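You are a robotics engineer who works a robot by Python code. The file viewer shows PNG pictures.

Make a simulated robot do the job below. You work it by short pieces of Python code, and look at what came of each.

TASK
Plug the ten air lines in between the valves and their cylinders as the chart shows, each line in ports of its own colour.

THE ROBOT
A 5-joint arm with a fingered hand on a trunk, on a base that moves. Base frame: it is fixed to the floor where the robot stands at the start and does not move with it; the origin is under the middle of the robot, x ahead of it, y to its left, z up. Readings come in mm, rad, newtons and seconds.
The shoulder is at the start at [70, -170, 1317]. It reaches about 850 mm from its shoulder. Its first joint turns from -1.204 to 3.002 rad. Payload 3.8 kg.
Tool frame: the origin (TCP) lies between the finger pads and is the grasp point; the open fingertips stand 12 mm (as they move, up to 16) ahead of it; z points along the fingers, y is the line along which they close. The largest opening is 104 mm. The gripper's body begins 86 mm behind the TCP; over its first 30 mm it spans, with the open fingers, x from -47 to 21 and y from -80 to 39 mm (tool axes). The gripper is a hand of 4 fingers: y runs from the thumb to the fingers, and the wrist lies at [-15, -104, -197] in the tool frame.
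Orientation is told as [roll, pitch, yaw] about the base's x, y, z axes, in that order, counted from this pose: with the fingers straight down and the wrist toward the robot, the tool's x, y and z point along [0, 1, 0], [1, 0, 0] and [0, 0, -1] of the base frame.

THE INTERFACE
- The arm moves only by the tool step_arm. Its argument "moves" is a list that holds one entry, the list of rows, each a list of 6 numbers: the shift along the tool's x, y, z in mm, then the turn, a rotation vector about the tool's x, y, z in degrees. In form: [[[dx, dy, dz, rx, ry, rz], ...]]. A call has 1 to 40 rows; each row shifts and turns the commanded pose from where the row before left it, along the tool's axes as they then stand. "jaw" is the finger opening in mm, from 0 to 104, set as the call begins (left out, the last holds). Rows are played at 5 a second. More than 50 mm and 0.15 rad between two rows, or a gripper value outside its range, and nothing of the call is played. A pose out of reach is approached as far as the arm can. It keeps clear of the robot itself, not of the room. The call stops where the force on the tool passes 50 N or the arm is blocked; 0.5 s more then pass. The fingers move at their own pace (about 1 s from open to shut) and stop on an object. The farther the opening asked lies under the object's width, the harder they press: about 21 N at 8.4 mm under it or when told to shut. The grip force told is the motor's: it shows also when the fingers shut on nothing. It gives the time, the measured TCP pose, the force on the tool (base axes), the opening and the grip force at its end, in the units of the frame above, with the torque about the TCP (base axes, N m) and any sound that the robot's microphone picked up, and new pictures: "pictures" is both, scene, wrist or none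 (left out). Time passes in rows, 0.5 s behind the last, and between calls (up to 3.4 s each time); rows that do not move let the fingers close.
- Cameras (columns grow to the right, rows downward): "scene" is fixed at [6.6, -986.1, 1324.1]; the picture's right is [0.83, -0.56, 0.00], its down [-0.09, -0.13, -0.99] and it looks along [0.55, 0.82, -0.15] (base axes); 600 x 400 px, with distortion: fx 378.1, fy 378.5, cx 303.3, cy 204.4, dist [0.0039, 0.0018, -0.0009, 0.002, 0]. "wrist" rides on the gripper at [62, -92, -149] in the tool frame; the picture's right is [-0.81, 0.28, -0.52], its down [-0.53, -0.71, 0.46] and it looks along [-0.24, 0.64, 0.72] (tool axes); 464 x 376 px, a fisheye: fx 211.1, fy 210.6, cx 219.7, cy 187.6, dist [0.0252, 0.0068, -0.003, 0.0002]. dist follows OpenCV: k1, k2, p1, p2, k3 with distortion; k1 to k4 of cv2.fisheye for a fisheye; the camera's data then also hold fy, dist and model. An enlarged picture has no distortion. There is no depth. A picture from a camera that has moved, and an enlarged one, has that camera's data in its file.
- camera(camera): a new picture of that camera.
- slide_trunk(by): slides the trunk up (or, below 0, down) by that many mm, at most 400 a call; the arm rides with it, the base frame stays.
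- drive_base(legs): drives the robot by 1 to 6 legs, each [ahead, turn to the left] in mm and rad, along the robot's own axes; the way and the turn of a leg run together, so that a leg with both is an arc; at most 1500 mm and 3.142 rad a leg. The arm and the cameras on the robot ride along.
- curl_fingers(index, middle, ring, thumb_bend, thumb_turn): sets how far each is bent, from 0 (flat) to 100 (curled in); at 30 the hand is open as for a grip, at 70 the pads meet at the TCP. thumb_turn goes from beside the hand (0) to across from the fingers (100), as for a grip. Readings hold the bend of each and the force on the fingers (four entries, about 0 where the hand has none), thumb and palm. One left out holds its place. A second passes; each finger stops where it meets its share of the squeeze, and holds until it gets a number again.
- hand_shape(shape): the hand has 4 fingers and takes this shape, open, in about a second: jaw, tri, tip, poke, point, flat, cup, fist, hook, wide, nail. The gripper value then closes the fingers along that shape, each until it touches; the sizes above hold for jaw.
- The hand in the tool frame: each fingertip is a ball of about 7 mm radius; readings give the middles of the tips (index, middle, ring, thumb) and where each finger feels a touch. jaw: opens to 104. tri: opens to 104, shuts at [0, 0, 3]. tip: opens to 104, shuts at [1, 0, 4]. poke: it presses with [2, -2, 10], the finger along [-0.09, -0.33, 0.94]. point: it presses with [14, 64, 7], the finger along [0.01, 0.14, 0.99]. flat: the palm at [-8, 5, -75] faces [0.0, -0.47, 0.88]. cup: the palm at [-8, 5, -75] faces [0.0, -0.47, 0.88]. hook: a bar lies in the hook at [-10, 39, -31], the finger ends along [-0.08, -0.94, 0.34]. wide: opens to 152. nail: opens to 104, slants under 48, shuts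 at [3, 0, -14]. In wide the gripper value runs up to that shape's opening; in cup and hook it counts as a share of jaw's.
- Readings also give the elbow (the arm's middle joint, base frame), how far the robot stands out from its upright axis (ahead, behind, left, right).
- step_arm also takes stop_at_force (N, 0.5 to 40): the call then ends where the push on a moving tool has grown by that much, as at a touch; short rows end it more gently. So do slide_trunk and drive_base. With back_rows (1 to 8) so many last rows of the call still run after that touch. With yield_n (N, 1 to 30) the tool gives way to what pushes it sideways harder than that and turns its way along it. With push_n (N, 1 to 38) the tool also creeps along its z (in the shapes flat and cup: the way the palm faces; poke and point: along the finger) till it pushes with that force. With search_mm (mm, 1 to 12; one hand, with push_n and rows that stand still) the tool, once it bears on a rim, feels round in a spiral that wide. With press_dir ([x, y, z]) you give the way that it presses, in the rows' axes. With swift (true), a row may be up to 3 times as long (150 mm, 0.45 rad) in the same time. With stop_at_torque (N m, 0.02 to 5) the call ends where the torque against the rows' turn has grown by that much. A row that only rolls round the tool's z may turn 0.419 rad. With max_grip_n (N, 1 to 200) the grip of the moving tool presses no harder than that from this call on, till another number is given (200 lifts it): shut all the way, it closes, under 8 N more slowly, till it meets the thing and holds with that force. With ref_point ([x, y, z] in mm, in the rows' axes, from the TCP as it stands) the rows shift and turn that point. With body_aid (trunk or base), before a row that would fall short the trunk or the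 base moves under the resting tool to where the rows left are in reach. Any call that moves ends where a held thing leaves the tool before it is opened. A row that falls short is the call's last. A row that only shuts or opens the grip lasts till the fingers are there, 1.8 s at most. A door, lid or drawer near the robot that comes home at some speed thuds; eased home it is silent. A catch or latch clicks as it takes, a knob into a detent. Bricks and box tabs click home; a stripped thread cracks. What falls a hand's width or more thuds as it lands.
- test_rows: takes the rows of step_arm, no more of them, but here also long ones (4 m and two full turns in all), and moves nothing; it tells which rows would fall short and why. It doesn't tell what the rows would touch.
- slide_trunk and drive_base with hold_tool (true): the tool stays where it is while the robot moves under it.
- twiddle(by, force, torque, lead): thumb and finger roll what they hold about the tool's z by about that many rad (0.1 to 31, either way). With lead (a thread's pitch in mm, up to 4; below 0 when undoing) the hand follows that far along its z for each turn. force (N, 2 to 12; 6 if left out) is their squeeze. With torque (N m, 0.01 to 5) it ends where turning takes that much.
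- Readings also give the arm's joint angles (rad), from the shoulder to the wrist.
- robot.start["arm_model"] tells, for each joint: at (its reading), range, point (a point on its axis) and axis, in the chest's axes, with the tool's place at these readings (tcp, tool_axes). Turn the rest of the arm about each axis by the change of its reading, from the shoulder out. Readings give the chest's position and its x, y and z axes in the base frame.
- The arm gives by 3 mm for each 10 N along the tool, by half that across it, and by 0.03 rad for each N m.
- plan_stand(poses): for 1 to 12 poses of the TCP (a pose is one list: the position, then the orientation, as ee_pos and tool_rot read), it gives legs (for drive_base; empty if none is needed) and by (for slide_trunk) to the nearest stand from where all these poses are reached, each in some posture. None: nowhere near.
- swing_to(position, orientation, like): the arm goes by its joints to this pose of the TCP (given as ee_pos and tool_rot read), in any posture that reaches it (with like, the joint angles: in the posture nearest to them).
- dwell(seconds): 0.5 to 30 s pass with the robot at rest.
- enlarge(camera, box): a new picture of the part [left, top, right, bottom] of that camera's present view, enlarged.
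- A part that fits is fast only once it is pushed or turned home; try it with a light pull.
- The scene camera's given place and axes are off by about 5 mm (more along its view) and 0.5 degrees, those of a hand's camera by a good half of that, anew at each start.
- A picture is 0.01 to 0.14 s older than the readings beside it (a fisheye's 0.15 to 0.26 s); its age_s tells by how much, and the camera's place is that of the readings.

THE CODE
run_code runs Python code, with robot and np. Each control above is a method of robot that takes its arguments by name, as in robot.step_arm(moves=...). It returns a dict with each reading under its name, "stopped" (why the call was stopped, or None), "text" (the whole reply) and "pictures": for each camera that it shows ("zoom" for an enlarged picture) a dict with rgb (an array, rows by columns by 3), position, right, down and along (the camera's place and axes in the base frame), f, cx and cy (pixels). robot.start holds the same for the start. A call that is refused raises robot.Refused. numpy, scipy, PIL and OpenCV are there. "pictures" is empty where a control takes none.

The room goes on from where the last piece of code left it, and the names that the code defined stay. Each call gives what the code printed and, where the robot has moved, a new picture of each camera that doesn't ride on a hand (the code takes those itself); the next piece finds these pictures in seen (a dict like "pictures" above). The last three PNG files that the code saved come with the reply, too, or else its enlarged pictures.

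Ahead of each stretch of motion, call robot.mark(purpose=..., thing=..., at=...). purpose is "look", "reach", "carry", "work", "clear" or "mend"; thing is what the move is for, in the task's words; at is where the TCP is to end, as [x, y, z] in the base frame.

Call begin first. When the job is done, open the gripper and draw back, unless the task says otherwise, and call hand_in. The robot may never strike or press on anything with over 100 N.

Request:
begin()

```text
The code runs in /workdir/runs/start0.
clock: 0.0
ee_pos: [429.5, -627.2, 1437.7]
tool_rot: [0.0, -0.001, 0.0]
contact_force: [0.6, -0.6, 0.2]
torque: [0.0, 0.01, 0.01]
gripper_width: 103.6
grasp_force: 0.1
shape: jaw
bend: [30.0, 30.0, 30.0, 30.0, 97.0]
finger forces: [0.1, 0.0, 0.1, 0.0, 0.1, 0.1]
fingertips: [[5.8, 57.5, 3.1], [-11.5, 59.6, 3.9], [-27.5, 59.0, 0.2], [0.0, -59.2, 1.8]]
joint angles: [2.217, 0.874, 0.0, 0.354, 0.0, -1.925, -0.874]
elbow: [225.6, -426.3, 1473.4]
trunk travel left (down, up): [-770.0, 170.0]
robot x, y, heading: [3.8, 2.6, 0.003]
stands out: [505.0, 272.0, 309.0, 694.0]
chest position: [-0.1, -0.7, 1316.6]
chest axes: [[1.0, 0.0, -0.0001], [0.0, 1.0, 0.0003], [0.0001, -0.0003, 1.0]]
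at 0 s; pictures: scene
```

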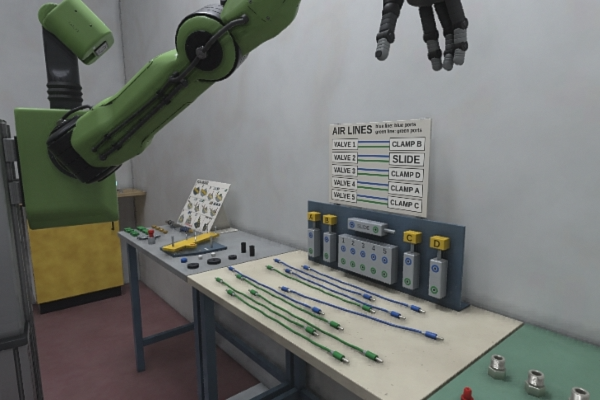

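```python
import json
from PIL import Image
print({k:v for k,v in robot.start.items() if k not in ('pictures','text')})
r=robot.enlarge(camera='scene',box=[320,110,440,220]); Image.fromarray(r['pictures']['zoom']['rgb']).save('chart.png')
print({k:v for k,v in r['pictures']['zoom'].items() if k!='rgb'}, r['pictures']['zoom']['rgb'].shape)
r=robot.enlarge(camera='scene',box=[295,195,475,315]); Image.fromarray(r['pictures']['zoom']['rgb']).save('panel.png')
r=robot.enlarge(camera='scene',box=[200,240,460,400]); Image.fromarray(r['pictures']['zoom']['rgb']).save('lines.png')
```

```text
{'stopped': None, 'clock': 0.0, 'ee_pos': [429.5, -627.2, 1437.7], 'tool_rot': [0.0, -0.001, 0.0], 'contact_force': [0.6, -0.6, 0.2], 'torque': [0.0, 0.01, 0.01], 'gripper_width': 103.6, 'grasp_force': 0.1, 'shape': 'jaw', 'bend': [30.0, 30.0, 30.0, 30.0, 97.0], 'finger forces': [0.1, 0.0, 0.1, 0.0, 0.1, 0.1], 'fingertips': [[5.8, 57.5, 3.1], [-11.5, 59.6, 3.9], [-27.5, 59.0, 0.2], [0.0, -59.2, 1.8]], 'joint angles': [2.217, 0.874, 0.0, 0.354, 0.0, -1.925, -0.874], 'elbow': [225.6, -426.3, 1473.4], 'trunk travel left (down, up)': [-770.0, 170.0], 'robot x, y, heading': [3.8, 2.6, 0.003], 'stands out': [505.0, 272.0, 309.0, 694.0], 'chest position': [-0.1, -0.7, 1316.6], 'chest axes': [[1.0, 0.0, -0.0001], [0.0, 1.0, 0.0003], [0.0001, -0.0003, 1.0]], 'arm_model': {'at': [2.21657, 0.87493, 0.0, 0.35483, 0.0, -1.92562, -0.87493], 'range': [[-1.15192, 2.96706], [-0.40143, 2.56563], [0.0, 0.0], [0.03491, 2.51327], [0.0, 0.0], [-2.00713, 2.00713], [-3.00197, 3.00197]], 'point': [[69.9, -100.0, 0.1], [69.9, -169.2, 0.1], [122.1, -247.3, 39.4], [225.9, -429.7, 154.8], [272.5, -502.9, 194.6], [324.7, -641.6, 317.9], [357.8, -641.6, 273.9]], 'axis': [[0.0, -1.0, 0.0003], [0.6018, -0.0002, -0.7986], [0.0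, 0.0, 0.0], [-0.613, -0.6411, -0.4617], [0.0, 0.0, 0.0], [-0.613, -0.6411, -0.4617], [0.6018, -0.0002, -0.7986]], 'slides': [False, False, False, False, False, False, False], 'tcp': [429.2, -626.7, 120.6], 'tool_axes': [[0.0001, 1.0, -0.0002], [1.0, -0.0001, 0.0], [0.0, -0.0002, -1.0]]}}
{'position': array([   6.6, -986.1, 1324.1]), 'right': array([ 0.8285, -0.56  ,  0.    ]), 'down': array([-0.0856, -0.1266, -0.9883]), 'along': array([ 0.5534,  0.8188, -0.1528]), 'f': 1363.3, 'cx': 24.1, 'cy': 339.6, 'age_s': 0.111} (396, 600, 3)
at 0 s; pictures: chart.png, panel.png, lines.png
```

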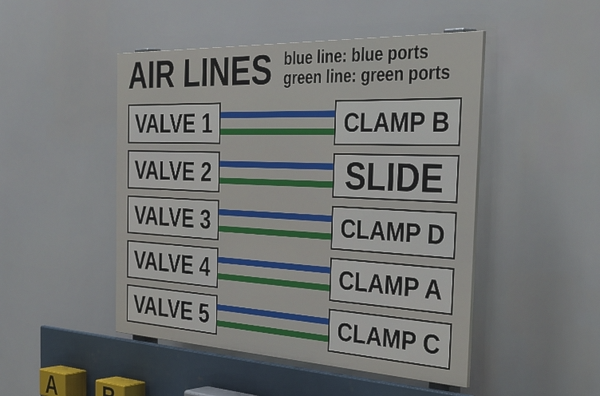

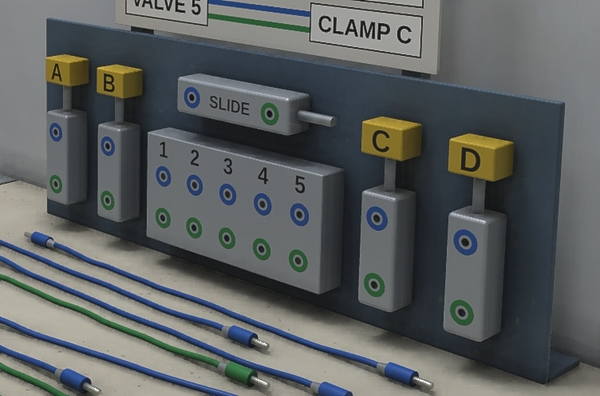

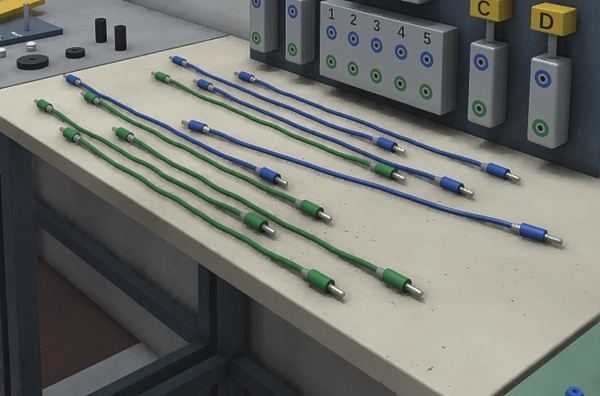

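```python
r=robot.camera(camera='wrist'); W0=r['pictures']['wrist']; Image.fromarray(W0['rgb']).resize((928,752),Image.LANCZOS).save('w.png')
print({k:v for k,v in W0.items() if k!='rgb'})
r=robot.enlarge(camera='scene',box=[205,250,305,316]); Z1=r['pictures']['zoom']; Image.fromarray(Z1['rgb']).resize((1200,792),Image.LANCZOS).save('a.png')
print({k:v for k,v in Z1.items() if k!='rgb'},Z1['rgb'].shape)
r=robot.enlarge(camera='scene',box=[300,285,450,385]); Z2=r['pictures']['zoom']; Image.fromarray(Z2['rgb']).resize((1200,800),Image.LANCZOS).save('b.png')
print({k:v for k,v in Z2.items() if k!='rgb'},Z2['rgb'].shape)
```

```text
{'position': array([ 335. , -565.5, 1585.7]), 'right': array([ 0.2753, -0.81  ,  0.5178]), 'down': array([-0.7138, -0.533 , -0.4543]), 'along': array([ 0.6439, -0.2444, -0.725 ]), 'f': 211.1, 'cx': 219.7, 'cy': 187.6, 'fy': 210.6, 'dist': array([ 0.0252,  0.0068, -0.003 ,  0.0002]), 'model': 'fisheye', 'age_s': 0.204}
{'position': array([   6.6, -986.1, 1324.1]), 'right': array([ 0.8285, -0.56  ,  0.    ]), 'down': array([-0.0856, -0.1266, -0.9883]), 'along': array([ 0.5534,  0.8188, -0.1528]), 'f': 2263.1, 'cx': 589.4, 'cy': -272.7, 'age_s': 0.111} (396, 600, 3)
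{'position': array([   6.6, -986.1, 1324.1]), 'right': array([ 0.8285, -0.56  ,  0.    ]), 'down': array([-0.0856, -0.1266, -0.9883]), 'along': array([ 0.5534,  0.8188, -0.1528]), 'f': 1495.7, 'cx': 17.5, 'cy': -318.3, 'age_s': 0.111} (396, 600, 3)
at 0 s; pictures: w.png, a.png, b.png
```

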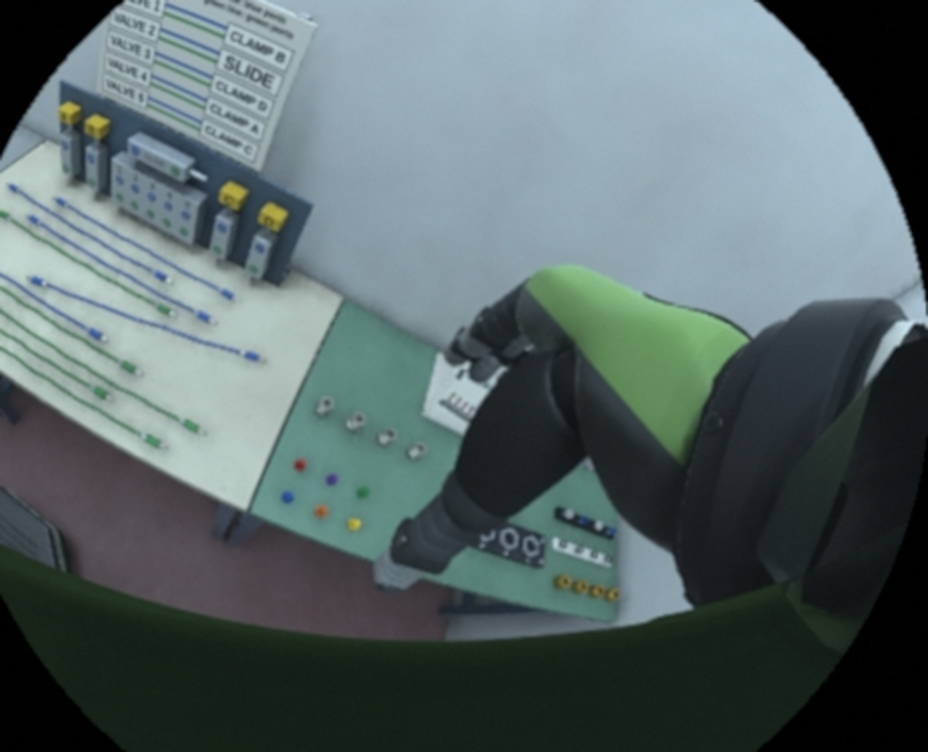

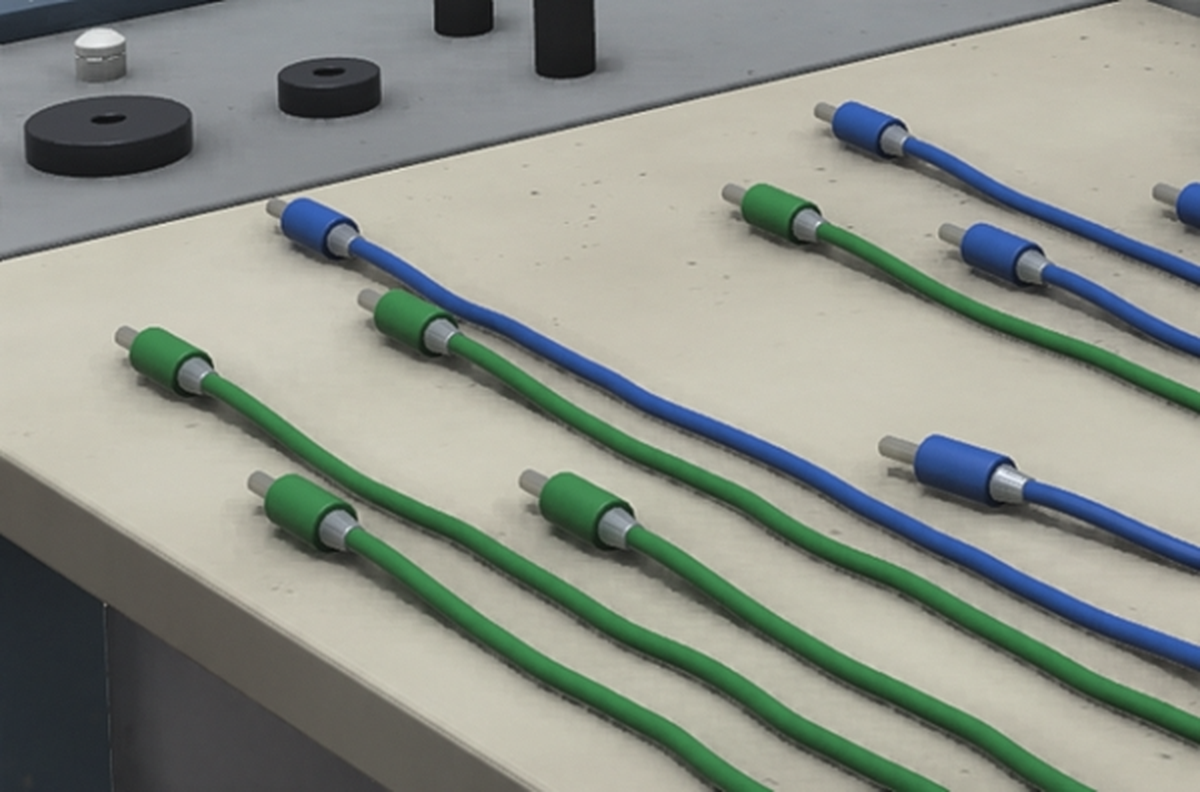

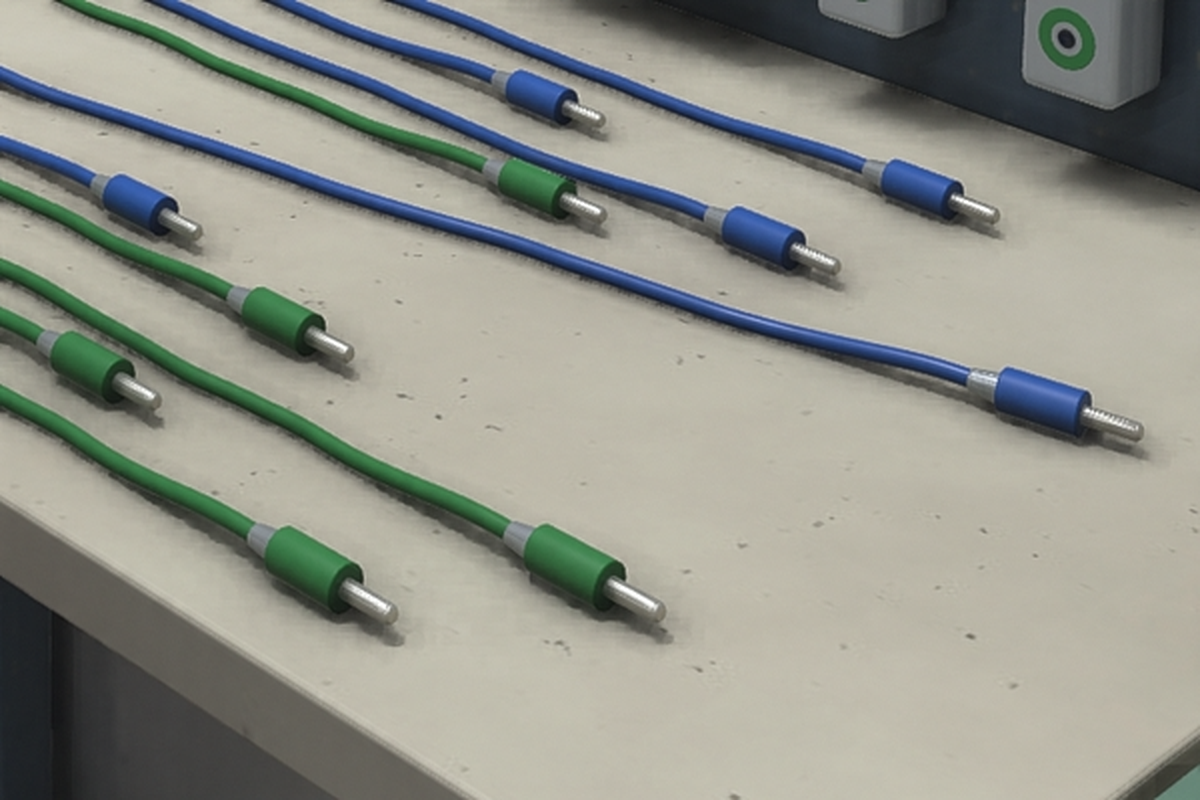

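```python
def zoom(cam,box,name=None,scale=2):
    r=robot.enlarge(camera=cam,box=list(box)); Z=r['pictures']['zoom']
    if name:
        h,w=Z['rgb'].shape[:2]
        Image.fromarray(Z['rgb']).resize((int(w*scale),int(h*scale)),Image.LANCZOS).save(name)
    return Z
def info(Z): return {k:v for k,v in Z.items() if k!='rgb'},Z['rgb'].shape
ZW1=zoom('wrist',[20,40,160,150],'a.png',2.5); print(info(ZW1))
ZW2=zoom('wrist',[0,110,150,240],'b.png',2.5); print(info(ZW2))
ZS1=zoom('scene',[300,205,400,290],'c.png',2); print(info(ZS1))
```

```text
({'position': array([ 335. , -565.5, 1585.7]), 'right': array([ 0.2753, -0.81  ,  0.5178]), 'down': array([-0.7138, -0.533 , -0.4543]), 'along': array([ 0.6439, -0.2444, -0.725 ]), 'f': 236.8, 'cx': 507.5, 'cy': 507.5, 'age_s': 0.204}, (464, 464, 3))
({'position': array([ 335. , -565.5, 1585.7]), 'right': array([ 0.2753, -0.81  ,  0.5178]), 'down': array([-0.7138, -0.533 , -0.4543]), 'along': array([ 0.6439, -0.2444, -0.725 ]), 'f': 337.8, 'cx': 579.3, 'cy': 267.9, 'age_s': 0.204}, (464, 464, 3))
({'position': array([   6.6, -986.1, 1324.1]), 'right': array([ 0.8285, -0.56  ,  0.    ]), 'down': array([-0.0856, -0.1266, -0.9883]), 'along': array([ 0.5534,  0.8188, -0.1528]), 'f': 1760.9, 'cx': 83.0, 'cy': -2.8, 'age_s': 0.111}, (396, 600, 3))
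at 0 s; pictures: a.png, b.png, c.png
```

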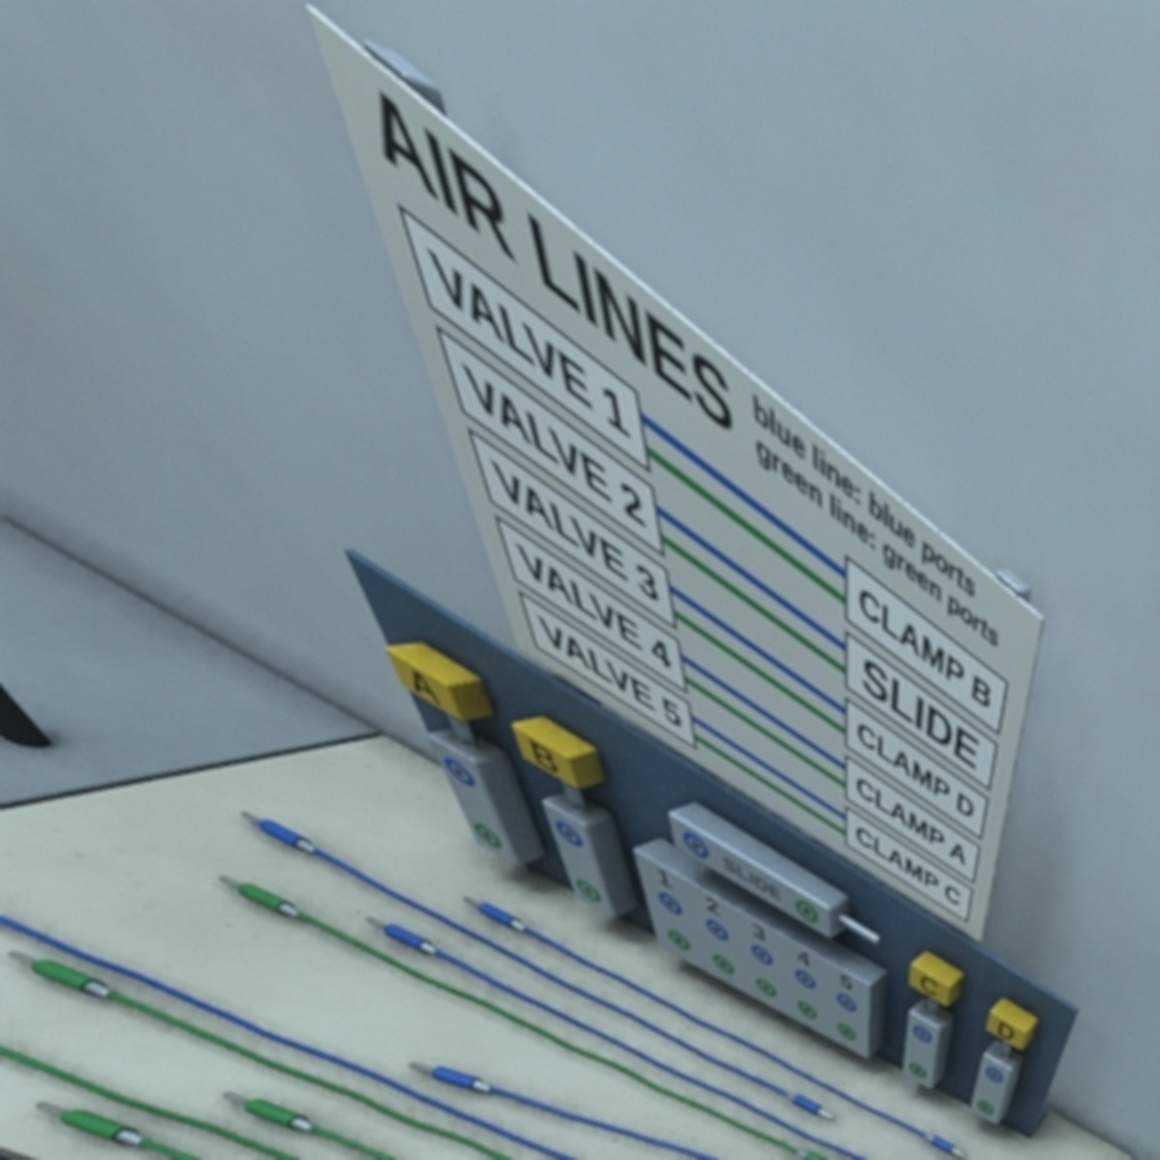

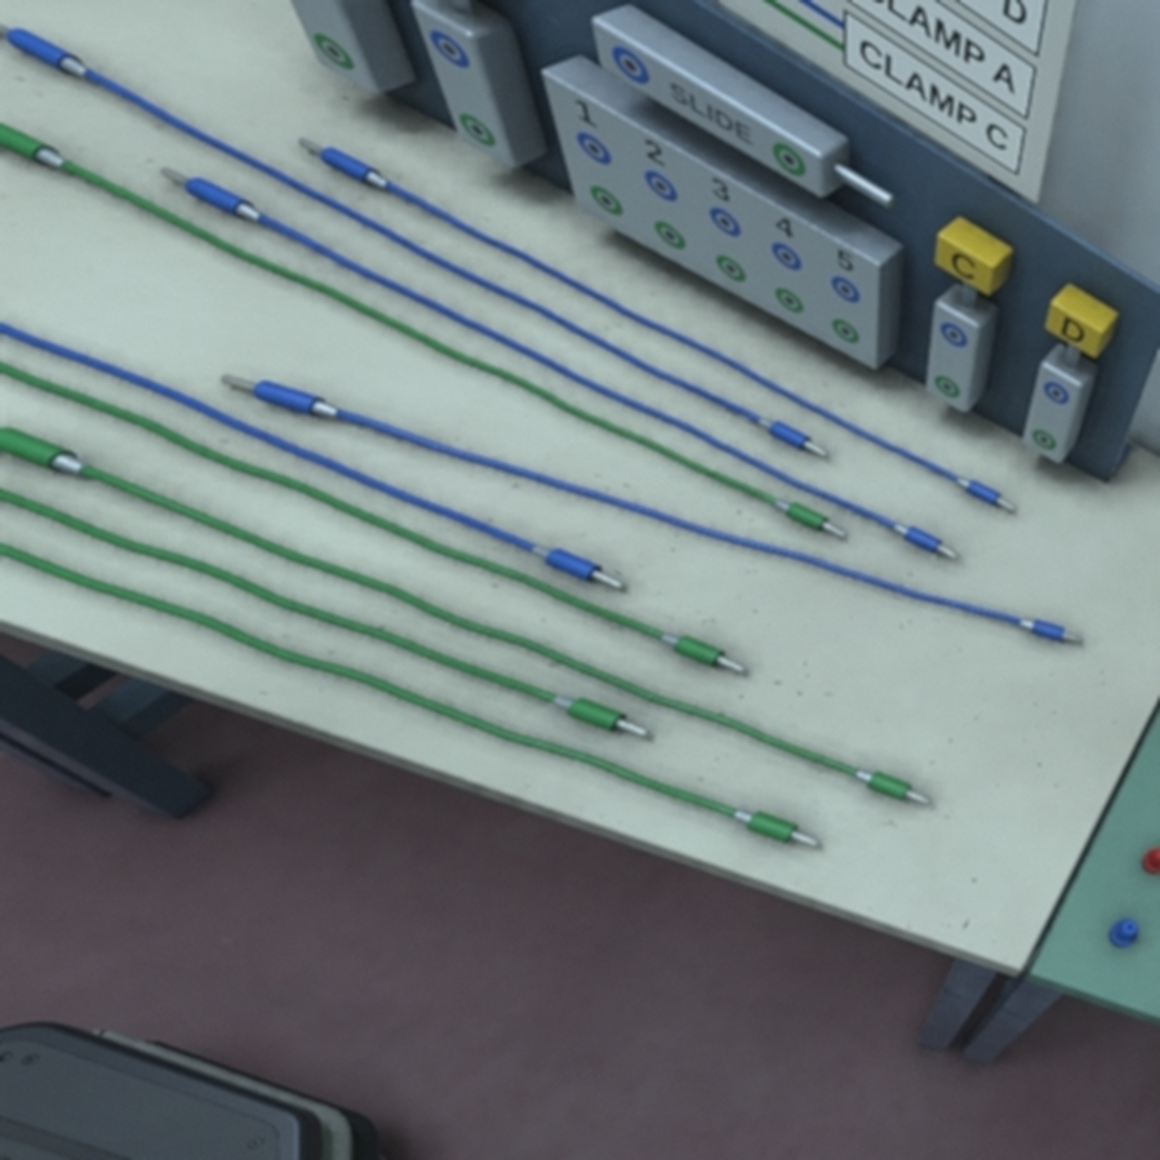

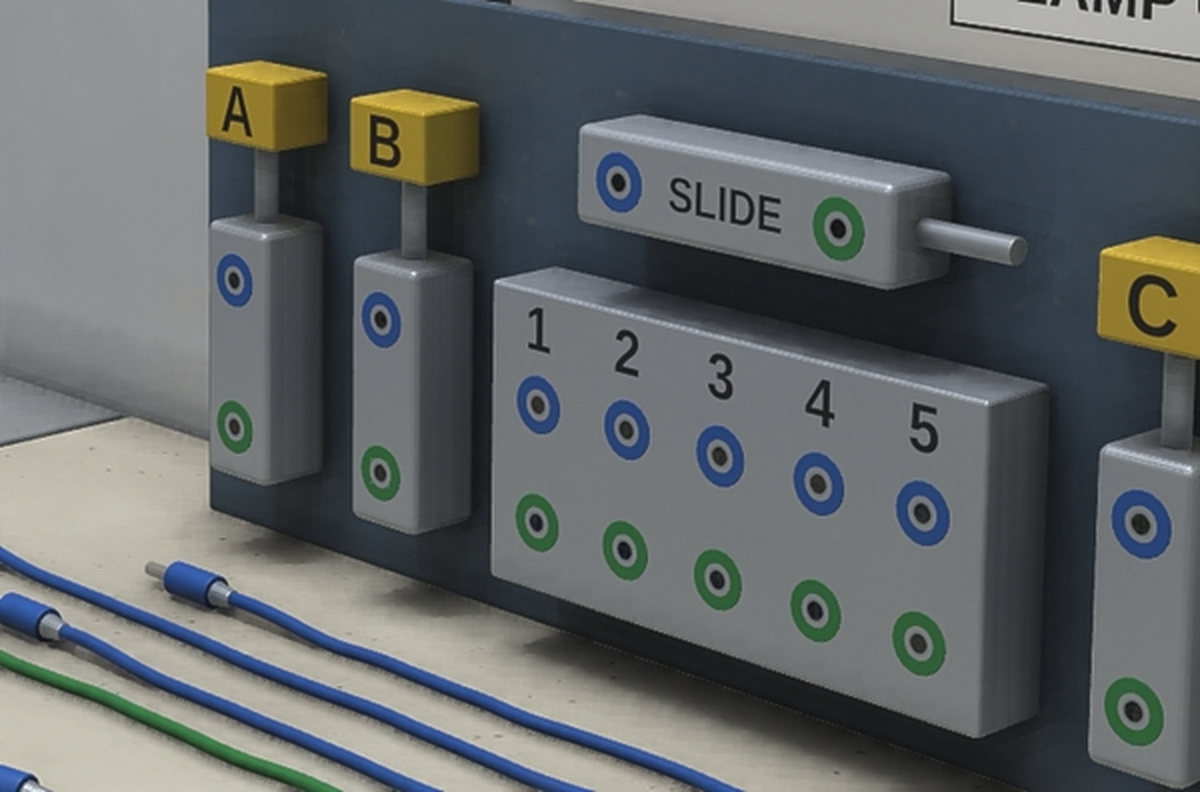

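```python
import cv2
from scipy import ndimage as ndi
from scipy.optimize import least_squares
from scipy.spatial.transform import Rotation as Rot
np.set_printoptions(precision=1,suppress=True,linewidth=150)
def ray(Z,u,v):
    d=Z['along']+Z['right']*(u-Z['cx'])/Z['f']+Z['down']*(v-Z['cy'])/Z['f']
    return np.array(Z['position'],float),d/np.linalg.norm(d)
def proj(Z,P):
    d=np.asarray(P,float)-Z['position']; z=d@Z['along']
    return np.stack([Z['cx']+Z['f']*(d@Z['right'])/z, Z['cy']+Z['f']*(d@Z['down'])/z],-1)
def tri(rays):
    A=np.zeros((3,3));b=np.zeros(3)
    for o,d in rays:
        M=np.eye(3)-np.outer(d,d);A+=M;b+=M@o
    P=np.linalg.solve(A,b)
    return P,[float(np.linalg.norm(np.cross(P-o,d))) for o,d in rays]
def cmask(rgb,col):
    f=rgb.astype(float);R,G,B=f[...,0],f[...,1],f[...,2]
    if col=='b': return (B-np.maximum(R,G*0.9))/(B+10)
    else: return (G-np.maximum(R,B))/(G+10)
def ring(Z,u,v,col,rad):
    m=cmask(Z['rgb'],col)
    for it in range(4):
        yy,xx=np.mgrid[:m.shape[0],:m.shape[1]]
        w=((xx-u)**2+(yy-v)**2<rad**2)
        vals=m[w]; lo=np.percentile(vals,20); hi=np.percentile(vals,95)
        k=np.clip((m-lo)/(hi-lo),0,1); k=np.clip((k-0.3)/0.4,0,1)*w
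        u=(k*xx).sum()/k.sum(); v=(k*yy).sum()/k.sum()
    return u,v
ZS2=zoom('scene',[375,225,475,310],'c.png',2); print(info(ZS2))
s1={'Ab':(234,279),'Ag':(234,427),'Bb':(381,319),'Bg':(380,473),'Sb':(618,182),'Sg':(838,229),'1b':(538,404),'2b':(626,429),'3b':(720,456),'4b':(818,483),'5b':(922,513),'1g':(537,522),'2g':(625,550),'3g':(717,579),'4g':(815,610),'5g':(918,643),'Cb':(1141,524),'Cg':(1133,711)}
w2={'Ag':(333,50),'Bb':(449,48),'Bg':(477,129),'Sb':(630,65),'Sg':(789,158),'1b':(594,148),'2b':(660,185),'3b':(725,221),'4b':(787,256),'5b':(845,289),'1g':(606,199),'2g':(670,235),'3g':(731,268),'4g':(790,300),'5g':(845,330),'Cb':(953,334),'Cg':(947,386),'Db':(1055,392),'Dg':(1044,439)}
RS={};RW={}
for k,(u,v) in s1.items(): RS[k]=ray(ZS1,*ring(ZS1,u/2,v/2,k[1],22))
for k,(u,v) in w2.items(): RW[k]=ray(ZW2,*ring(ZW2,u/2.5,v/2.5,k[1],9))
RW['Ab']=ray(ZW1,*ring(ZW1,458/2.5,770/2.5,'b',8))
for k in RS:
    P,e=tri([RS[k],RW[k]]); print(k,P,np.round(e,1))
```

```text
({'position': array([   6.6, -986.1, 1324.1]), 'right': array([ 0.8, -0.6,  0. ]), 'down': array([-0.1, -0.1, -1. ]), 'along': array([ 0.6,  0.8, -0.2]), 'f': 1762.6, 'cx': -265.7, 'cy': -96.1, 'age_s': 0.111}, (396, 600, 3))
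Ab [835.2 190.2 981.1] [0.6 0.6]
Ag [836.7 192.8 917. ] [1.1 1.1]
Bb [844.8 103.2 980.8] [0.3 0.3]
Bg [845.5 103.2 917.4] [1. 1.]
Sb [ 857.6  -23.6 1057.4] [0.7 0.7]
Sg [ 868.9 -125.3 1057.1] [0.8 0.8]
1b [853.8  15.7 964.3] [0.8 0.8]
2b [859.2 -28.9 964.1] [0.9 0.9]
3b [864.1 -73.9 964. ] [1. 1.]
4b [ 869.3 -118.6  963.9] [1. 1.]
5b [ 874.3 -163.6  963.7] [1.1 1.1]
1g [854.8  16.8 917.3] [1. 1.]
2g [860.  -28.  917.1] [1.1 1.1]
3g [865. -73. 917.] [1. 1.]
4g [ 869.8 -118.2  917. ] [1.1 1.1]
5g [ 874.7 -163.2  916.9] [1.3 1.3]
Cb [ 883.9 -249.6  980.3] [1.3 1.3]
Cg [ 881.2 -251.   917.6] [2.2 2.2]
at 0 s; pictures: c.png
```

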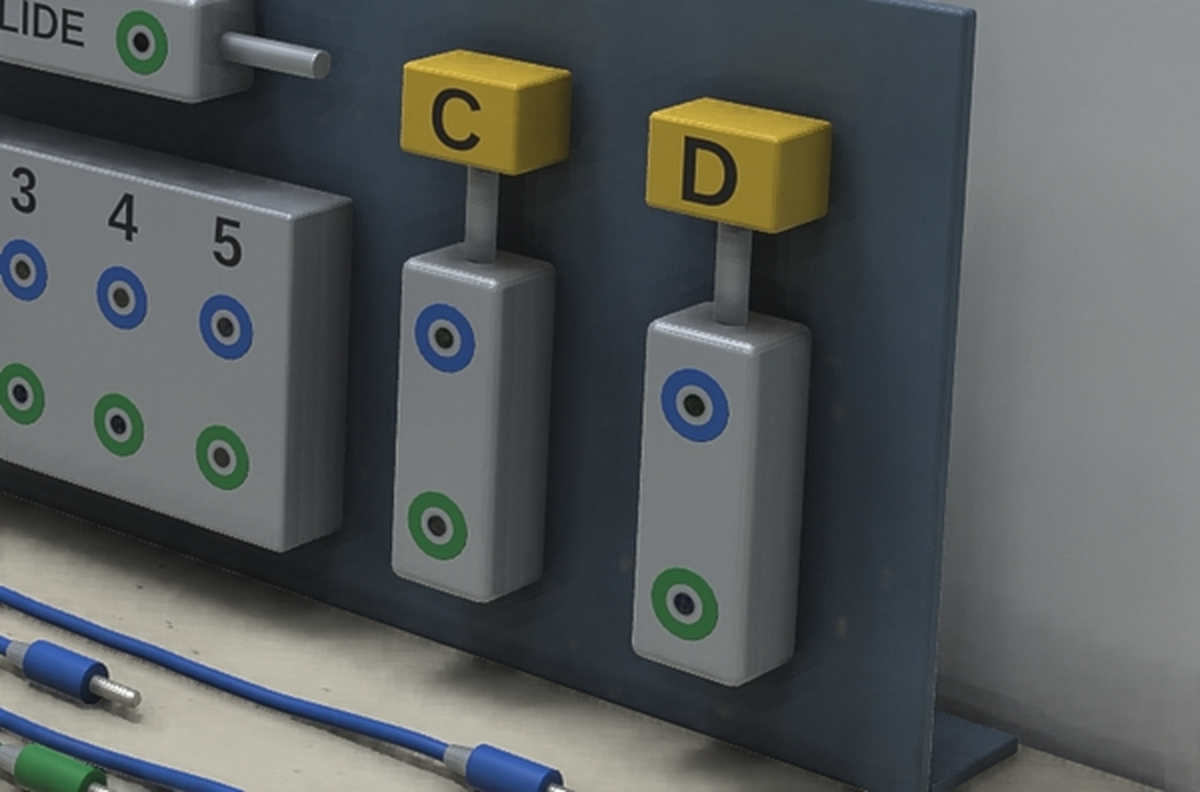

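```python
for k,(u,v) in {'Cb':(444,338),'Cg':(437,525),'Db':(694,405),'Dg':(685,604)}.items(): RS[k]=ray(ZS2,*ring(ZS2,u/2,v/2,k[1],24))
PT={}
for k in RS:
    P,e=tri([RS[k],RW[k]]); PT[k]=P
    if k[0] in 'CD': print(k,P,np.round(e,1))
# plug bodies (right ends): scene Z2 (x2), wrist ZW2 (x2.5)
def blob(Z,u,v,col,rad): return ring(Z,u,v,col,rad)
sR={'L1':(921,190,'b'),'L2':(541,97,'b'),'L3':(763,238,'b'),'L4':(537,188,'g'),'L5':(1042,401,'b'),'L6':(139,204,'b'),'L7':(283,321,'g'),'L8':(574,566,'g'),'L9':(91,366,'g'),'L10':(313,569,'g')}
wR={'L1':(984,493),'L2':(789,436),'L3':(922,540),'L4':(806,517),'L5':(1048,631),'L6':(572,565),'L7':(699,652),'L8':(888,786),'L9':(594,714),'L10':(771,826)}
for k in sR:
    u,v,c=sR[k]; a=ray(Z2,u/2-.25,v/2-.25); b=ray(ZW2,wR[k][0]/2.5-.3,wR[k][1]/2.5-.3)
    P,e=tri([a,b]); print(k,c,P,np.round(e,1))
# stem tips
for k,(s,w) in {'L1':((997,216),(1013,509)),'L5':((1140,432),(1080,641)),'L8':((660,613),(929,801)),'L10':((392,615),(819,844)),'L7':((349,354),(746,671))}.items():
    P,e=tri([ray(Z2,s[0]/2-.25,s[1]/2-.25),ray(ZW2,w[0]/2.5-.3,w[1]/2.5-.3)]); print('tip',k,P,np.round(e,1))
ZW3=zoom('wrist',[0,70,70,170],'a.png',2.5); print(info(ZW3))
ZS3=zoom('scene',[255,245,355,311],'b.png',2); print(info(ZS3))
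ZS4=zoom('scene',[180,250,540,400],'c.png',2); print(info(ZS4))
```

```text
Cb [ 883.8 -249.6  980.3] [1.3 1.3]
Cg [ 881.2 -251.1  917.7] [2.2 2.2]
Db [ 894.3 -337.3  979.8] [1.5 1.5]
Dg [ 887.8 -340.2  918.2] [3.4 3.4]
L1 b [ 842.1 -318.7  864.6] [0.8 0.8]
L2 b [ 785.8 -181.2  865.7] [1.2 1.2]
L3 b [ 765.9 -312.8  863.9] [1.3 1.3]
L4 g [ 728.2 -239.9  864.8] [1.1 1.1]
L5 b [ 751.4 -440.6  863.6] [1. 1.]
L6 b [ 603.1 -168.7  863.8] [0.5 0.5]
L7 g [ 590.6 -266.5  863.2] [0.4 0.4]
L8 g [ 568.2 -424.5  861.4] [0.6 0.6]
L9 g [ 522.2 -254.   861.9] [0.5 0.5]
L10 g [ 507.9 -383.3  860.3] [0.3 0.3]
tip L1 [ 845.5 -347.4  864.4] [2.4 2.4]
tip L5 [ 760.9 -467.8  862.4] [2.1 2.1]
tip L8 [ 572.3 -453.8  860.5] [0.4 0.4]
tip L10 [ 510.4 -414.9  861.5] [0.1 0.1]
tip L7 [ 593.6 -297.3  863.8] [0.1 0.1]
({'position': array([ 335. , -565.5, 1585.7]), 'right': array([ 0.3, -0.8,  0.5]), 'down': array([-0.7, -0.5, -0.5]), 'along': array([ 0.6, -0.2, -0.7]), 'f': 226.9, 'cx': 486.4, 'cy': 486.4, 'age_s': 0.204}, (464, 464, 3))
({'position': array([   6.6, -986.1, 1324.1]), 'right': array([ 0.8, -0.6,  0. ]), 'down': array([-0.1, -0.1, -1. ]), 'along': array([ 0.6,  0.8, -0.2]), 'f': 2265.9, 'cx': 290.2, 'cy': -242.9, 'age_s': 0.111}, (396, 600, 3))
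({'position': array([   6.6, -986.1, 1324.1]), 'right': array([ 0.8, -0.6,  0. ]), 'down': array([-0.1, -0.1, -1. ]), 'along': array([ 0.6,  0.8, -0.2]), 'f': 631.8, 'cx': 206.5, 'cy': 54.5, 'age_s': 0.111}, (396, 600, 3))
at 0 s; pictures: a.png, b.png, c.png
```

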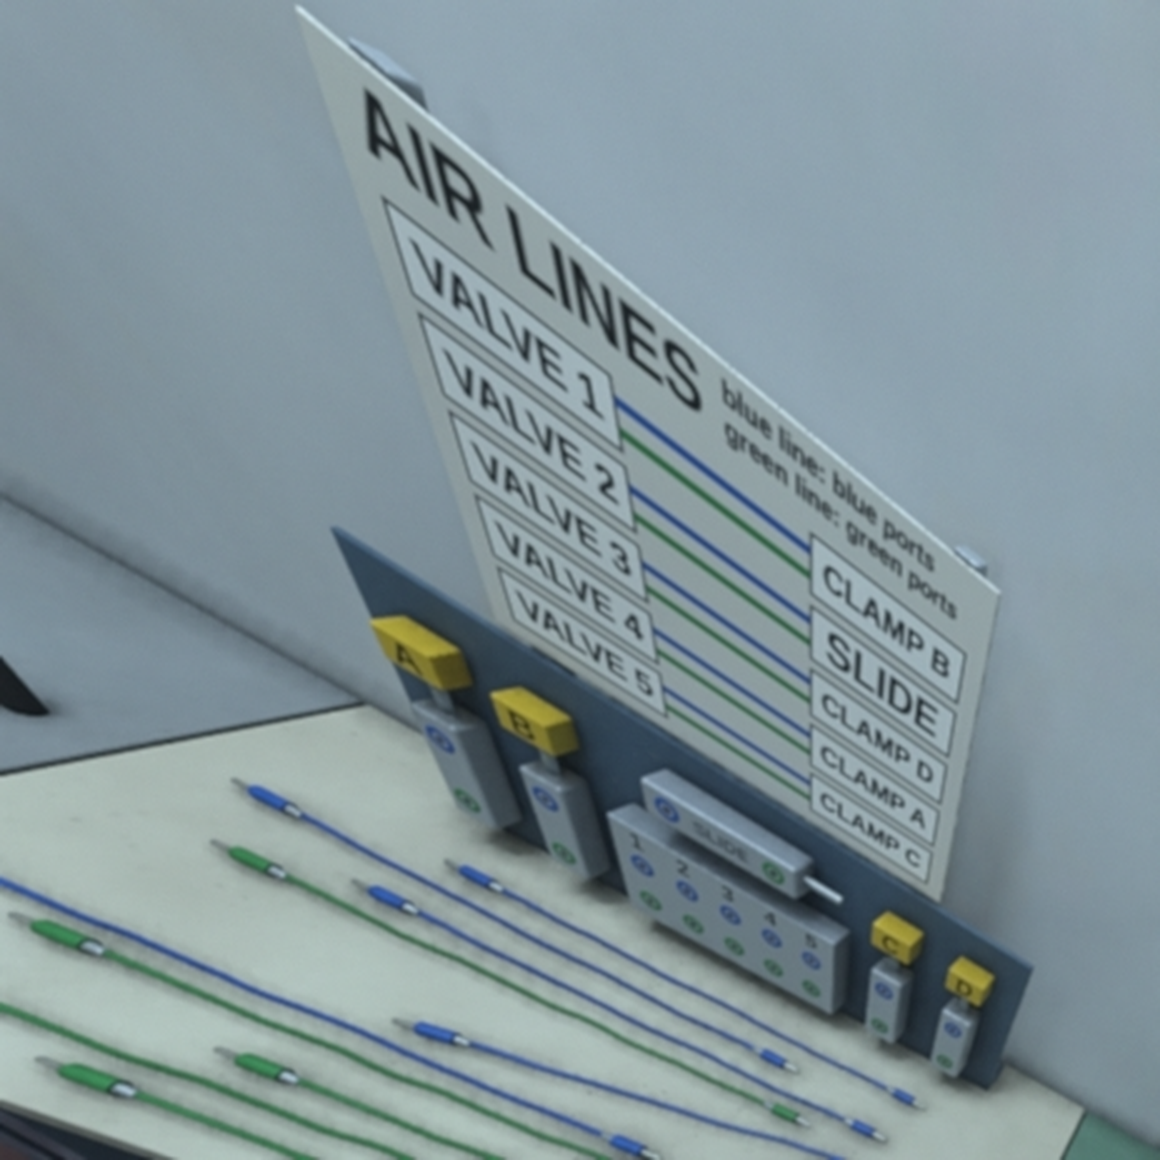

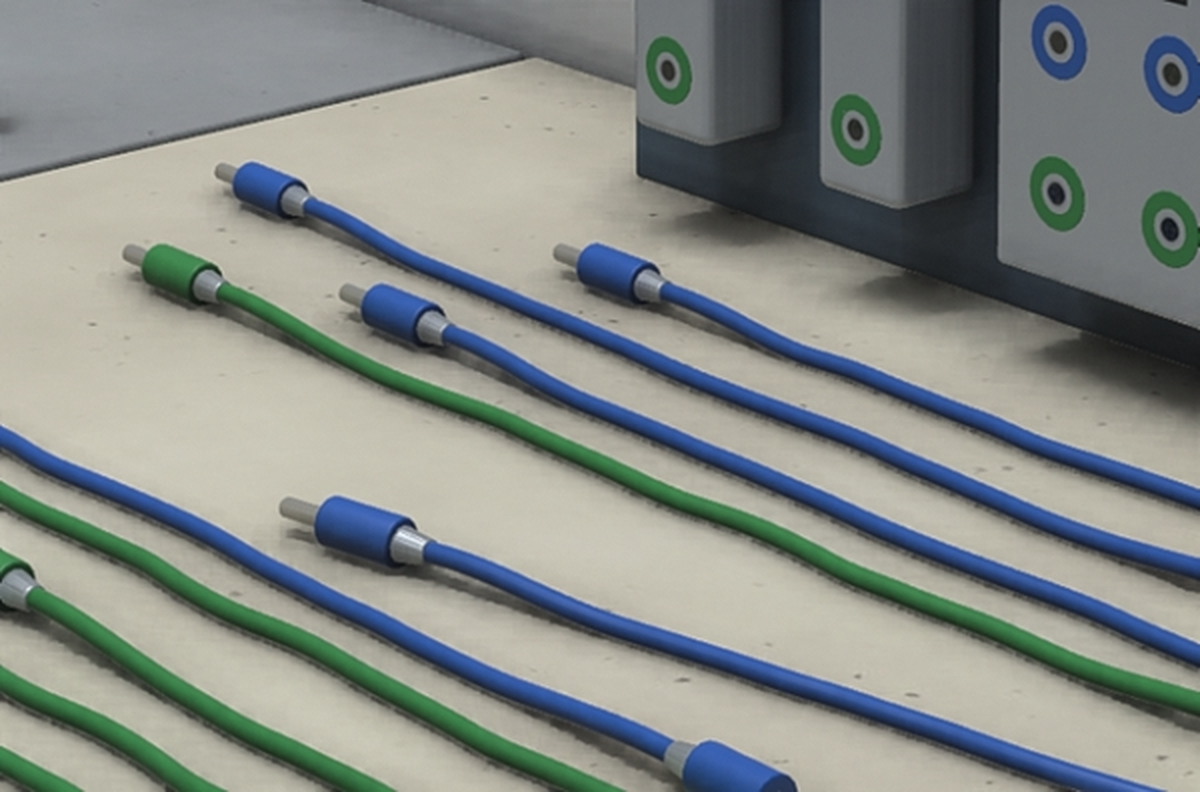

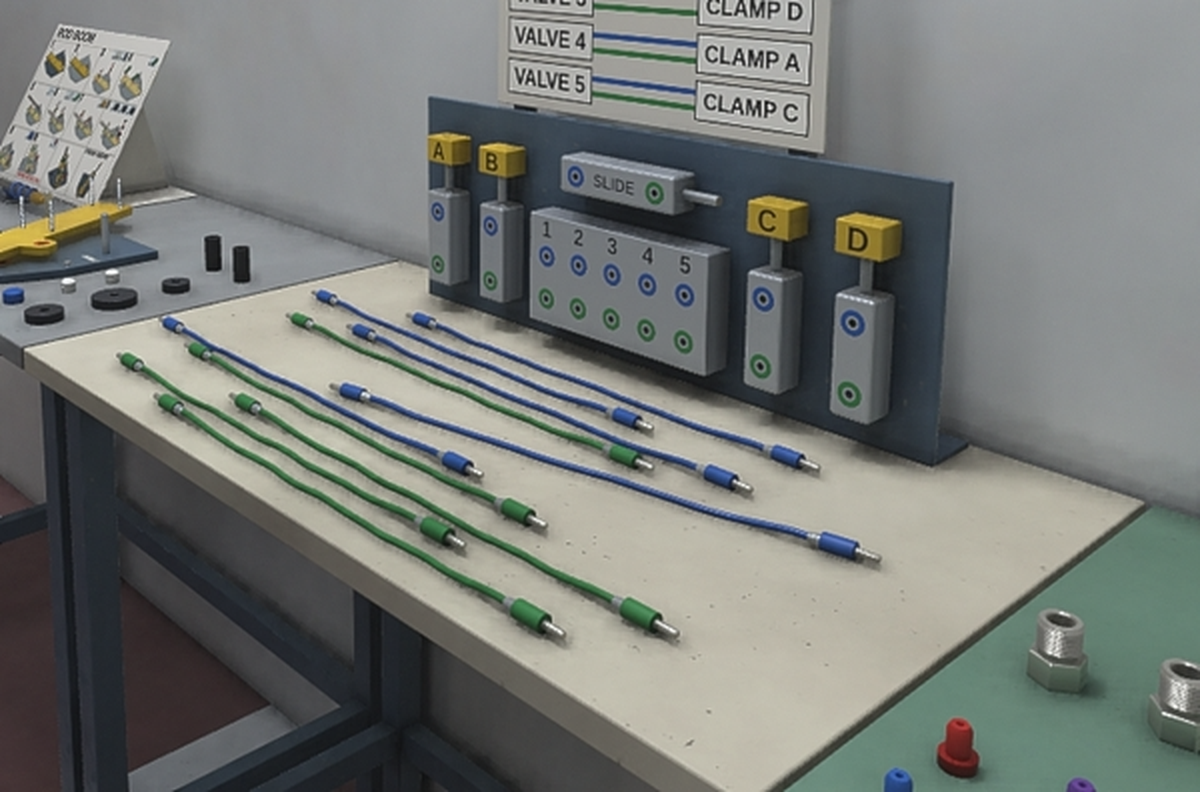

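```python
def onz(r,z): o,d=r; return o+d*(z-o[2])/d[2]
def px(Z,u,v,s=2): return ray(Z,(u+.5)/s-.5,(v+.5)/s-.5)
sL={'L1':(ZS3,616,273),'L2':(ZS3,269,190),'L3':(ZS3,402,314),'L4':(ZS3,181,274),'L5':(ZS3,364,528),'L6':(Z1,318,228),'L7':(Z1,413,321),'L8':(Z1,585,511),'L9':(Z1,170,360),'L10':(Z1,309,512)}
wL={'L1':(475,877),'L2':(268,797),'L3':(387,897),'L4':(250,860),'L5':(433,1033),'L7':(58,934),'L8':(260,1066),'L10':(88,1079)}
PL={};PR={}
for k,(Z,u,v) in sL.items():
    a=px(Z,u,v); PL[k]=onz(a,863.5)
    u,v,c=sR[k]; PR[k]=onz(px(Z2,u,v),863.5)
    s=''
    if k in wL: s=tri([a,px(ZW3,*wL[k],2.5)])
    print(k,c,PL[k],PR[k],round(np.linalg.norm(PL[k]-PR[k])),s)
for n,(u,v) in {'nearleft':(23,350),'farleft':(400,261),'farright':(1145,502),'front':(640,730),'right':(770,788),'panelR':(932,465),'panelL':(430,294)}.items(): print(n,onz(px(ZS4,u,v),855))
```

```text
L1 b [796.3 162.3 863.5] [ 845.1 -317.4  863.5] 482 (array([788.7, 154.3, 867.3]), [1.7690431515307956, 1.769043151530883])
L2 b [748.9 300.9 863.5] [ 790.7 -177.8  863.5] 481 (array([744.6, 296.6, 865.7]), [1.6914358883767937, 1.691435888376919])
L3 b [718.5 166.5 863.5] [ 767.9 -312.7  863.5] 482 (array([713.8, 161.7, 866. ]), [1.495192470948676, 1.49519247094877])
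L4 g [680.7 239.2 863.5] [ 731.2 -238.4  863.5] 480 (array([675.8, 234.1, 866.2]), [1.8097504799514217, 1.8097504799511437])
L5 b [616.1  21.  863.5] [ 752.7 -440.9  863.5] 482 (array([611.3,  16.1, 866.4]), [1.5104937128963363, 1.5104937128962217])
L6 b [552.5 308.4 863.5] [ 603.8 -168.5  863.5] 480 
L7 g [541.1 212.2 863.5] [ 590.5 -267.3  863.5] 482 (array([538.5, 209.3, 865.2]), [1.340066674516131, 1.3400666745162635])
L8 g [516.8  50.5 863.5] [ 566.2 -427.4  863.5] 480 (array([516.2,  51.3, 863.6]), [0.9267912420808908, 0.9267912420806695])
L9 g [468.7 221.1 863.5] [ 520.7 -256.9  863.5] 481 
L10 g [455.8  90.9 863.5] [ 504.7 -387.6  863.5] 481 (array([454.1,  89.7, 864.6]), [1.2263190766542156, 1.2263190766542174])
nearleft [393.4 345.6 855. ]
farleft [930.4 413.8 855. ]
farright [1033.4 -521.6  855. ]
front [ 491.7 -503.7  855. ]
right [ 515.3 -579.2  855. ]
panelR [ 953.1 -383.6  855. ]
panelL [877.7 266.  855. ]
at 0 s; pictures: none, as the robot has not moved
```

```python
ZH=zoom('scene',[340,0,500,100],'a.png',2)
ZB=zoom('scene',[0,0,300,400],'b.png',2)
ZB2=zoom('wrist',[0,200,160,330],'c.png',2)
AM=robot.start['arm_model']
JI=[0,1,3,5,6]
AT=np.array(AM['at'])[JI]; JP=np.array(AM['point'])[JI]; JA=np.array(AM['axis'])[JI]; JA/=np.linalg.norm(JA,axis=1)[:,None]
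JR=np.array(AM['range'])[JI]
R0=np.array(AM['tool_axes']).T; u_,_,v_=np.linalg.svd(R0); R0=u_@v_; P0=np.array(AM['tcp'])
def rodr(a,t):
    K=np.array([[0,-a[2],a[1]],[a[2],0,-a[0]],[-a[1],a[0],0]]); return np.eye(3)+np.sin(t)*K+(1-np.cos(t))*K@K
def fk_c(q):
    R=np.eye(3);p=np.zeros(3);pts=[];axs=[]
    for i in range(5):
        pts.append(R@JP[i]+p);axs.append(R@JA[i])
        Ri=rodr(JA[i],q[i]-AT[i]); p=p+R@(JP[i]-Ri@JP[i]); R=R@Ri
    return R@P0+p,R@R0,pts,axs
p,R,pts,axs=fk_c(np.zeros(5)); print(p,R,np.array(pts),np.round(np.array(axs),3).tolist(),sep='\n')
print(R0.T@(JP[3]-P0),R0.T@JA[4])
help(robot.test_rows); print([m for m in dir(robot) if not m.startswith('_')])
```

```text
[  34.6 -154.5 -843.3]
[[ 0.   0.8 -0.6]
 [ 1.  -0.  -0. ]
 [-0.  -0.6 -0.8]]
[[  69.9 -100.     0.1]
 [  69.9 -169.2    0.1]
 [  99.5 -169.3 -339.4]
 [  69.9 -169.4 -622.9]
 [  69.9 -169.4 -677.9]]
[[0.0, -1.0, 0.0], [-1.0, 0.0, -0.0], [0.0, -1.0, 0.0], [0.0, -1.0, 0.0], [0.0, -0.0, -1.0]]
[ -14.9 -104.5 -197.3] [0.  0.6 0.8]
Help on function call in module __main__:

call(**given)

['Refused', 'start']
at 0 s; pictures: a.png, b.png, c.png
```

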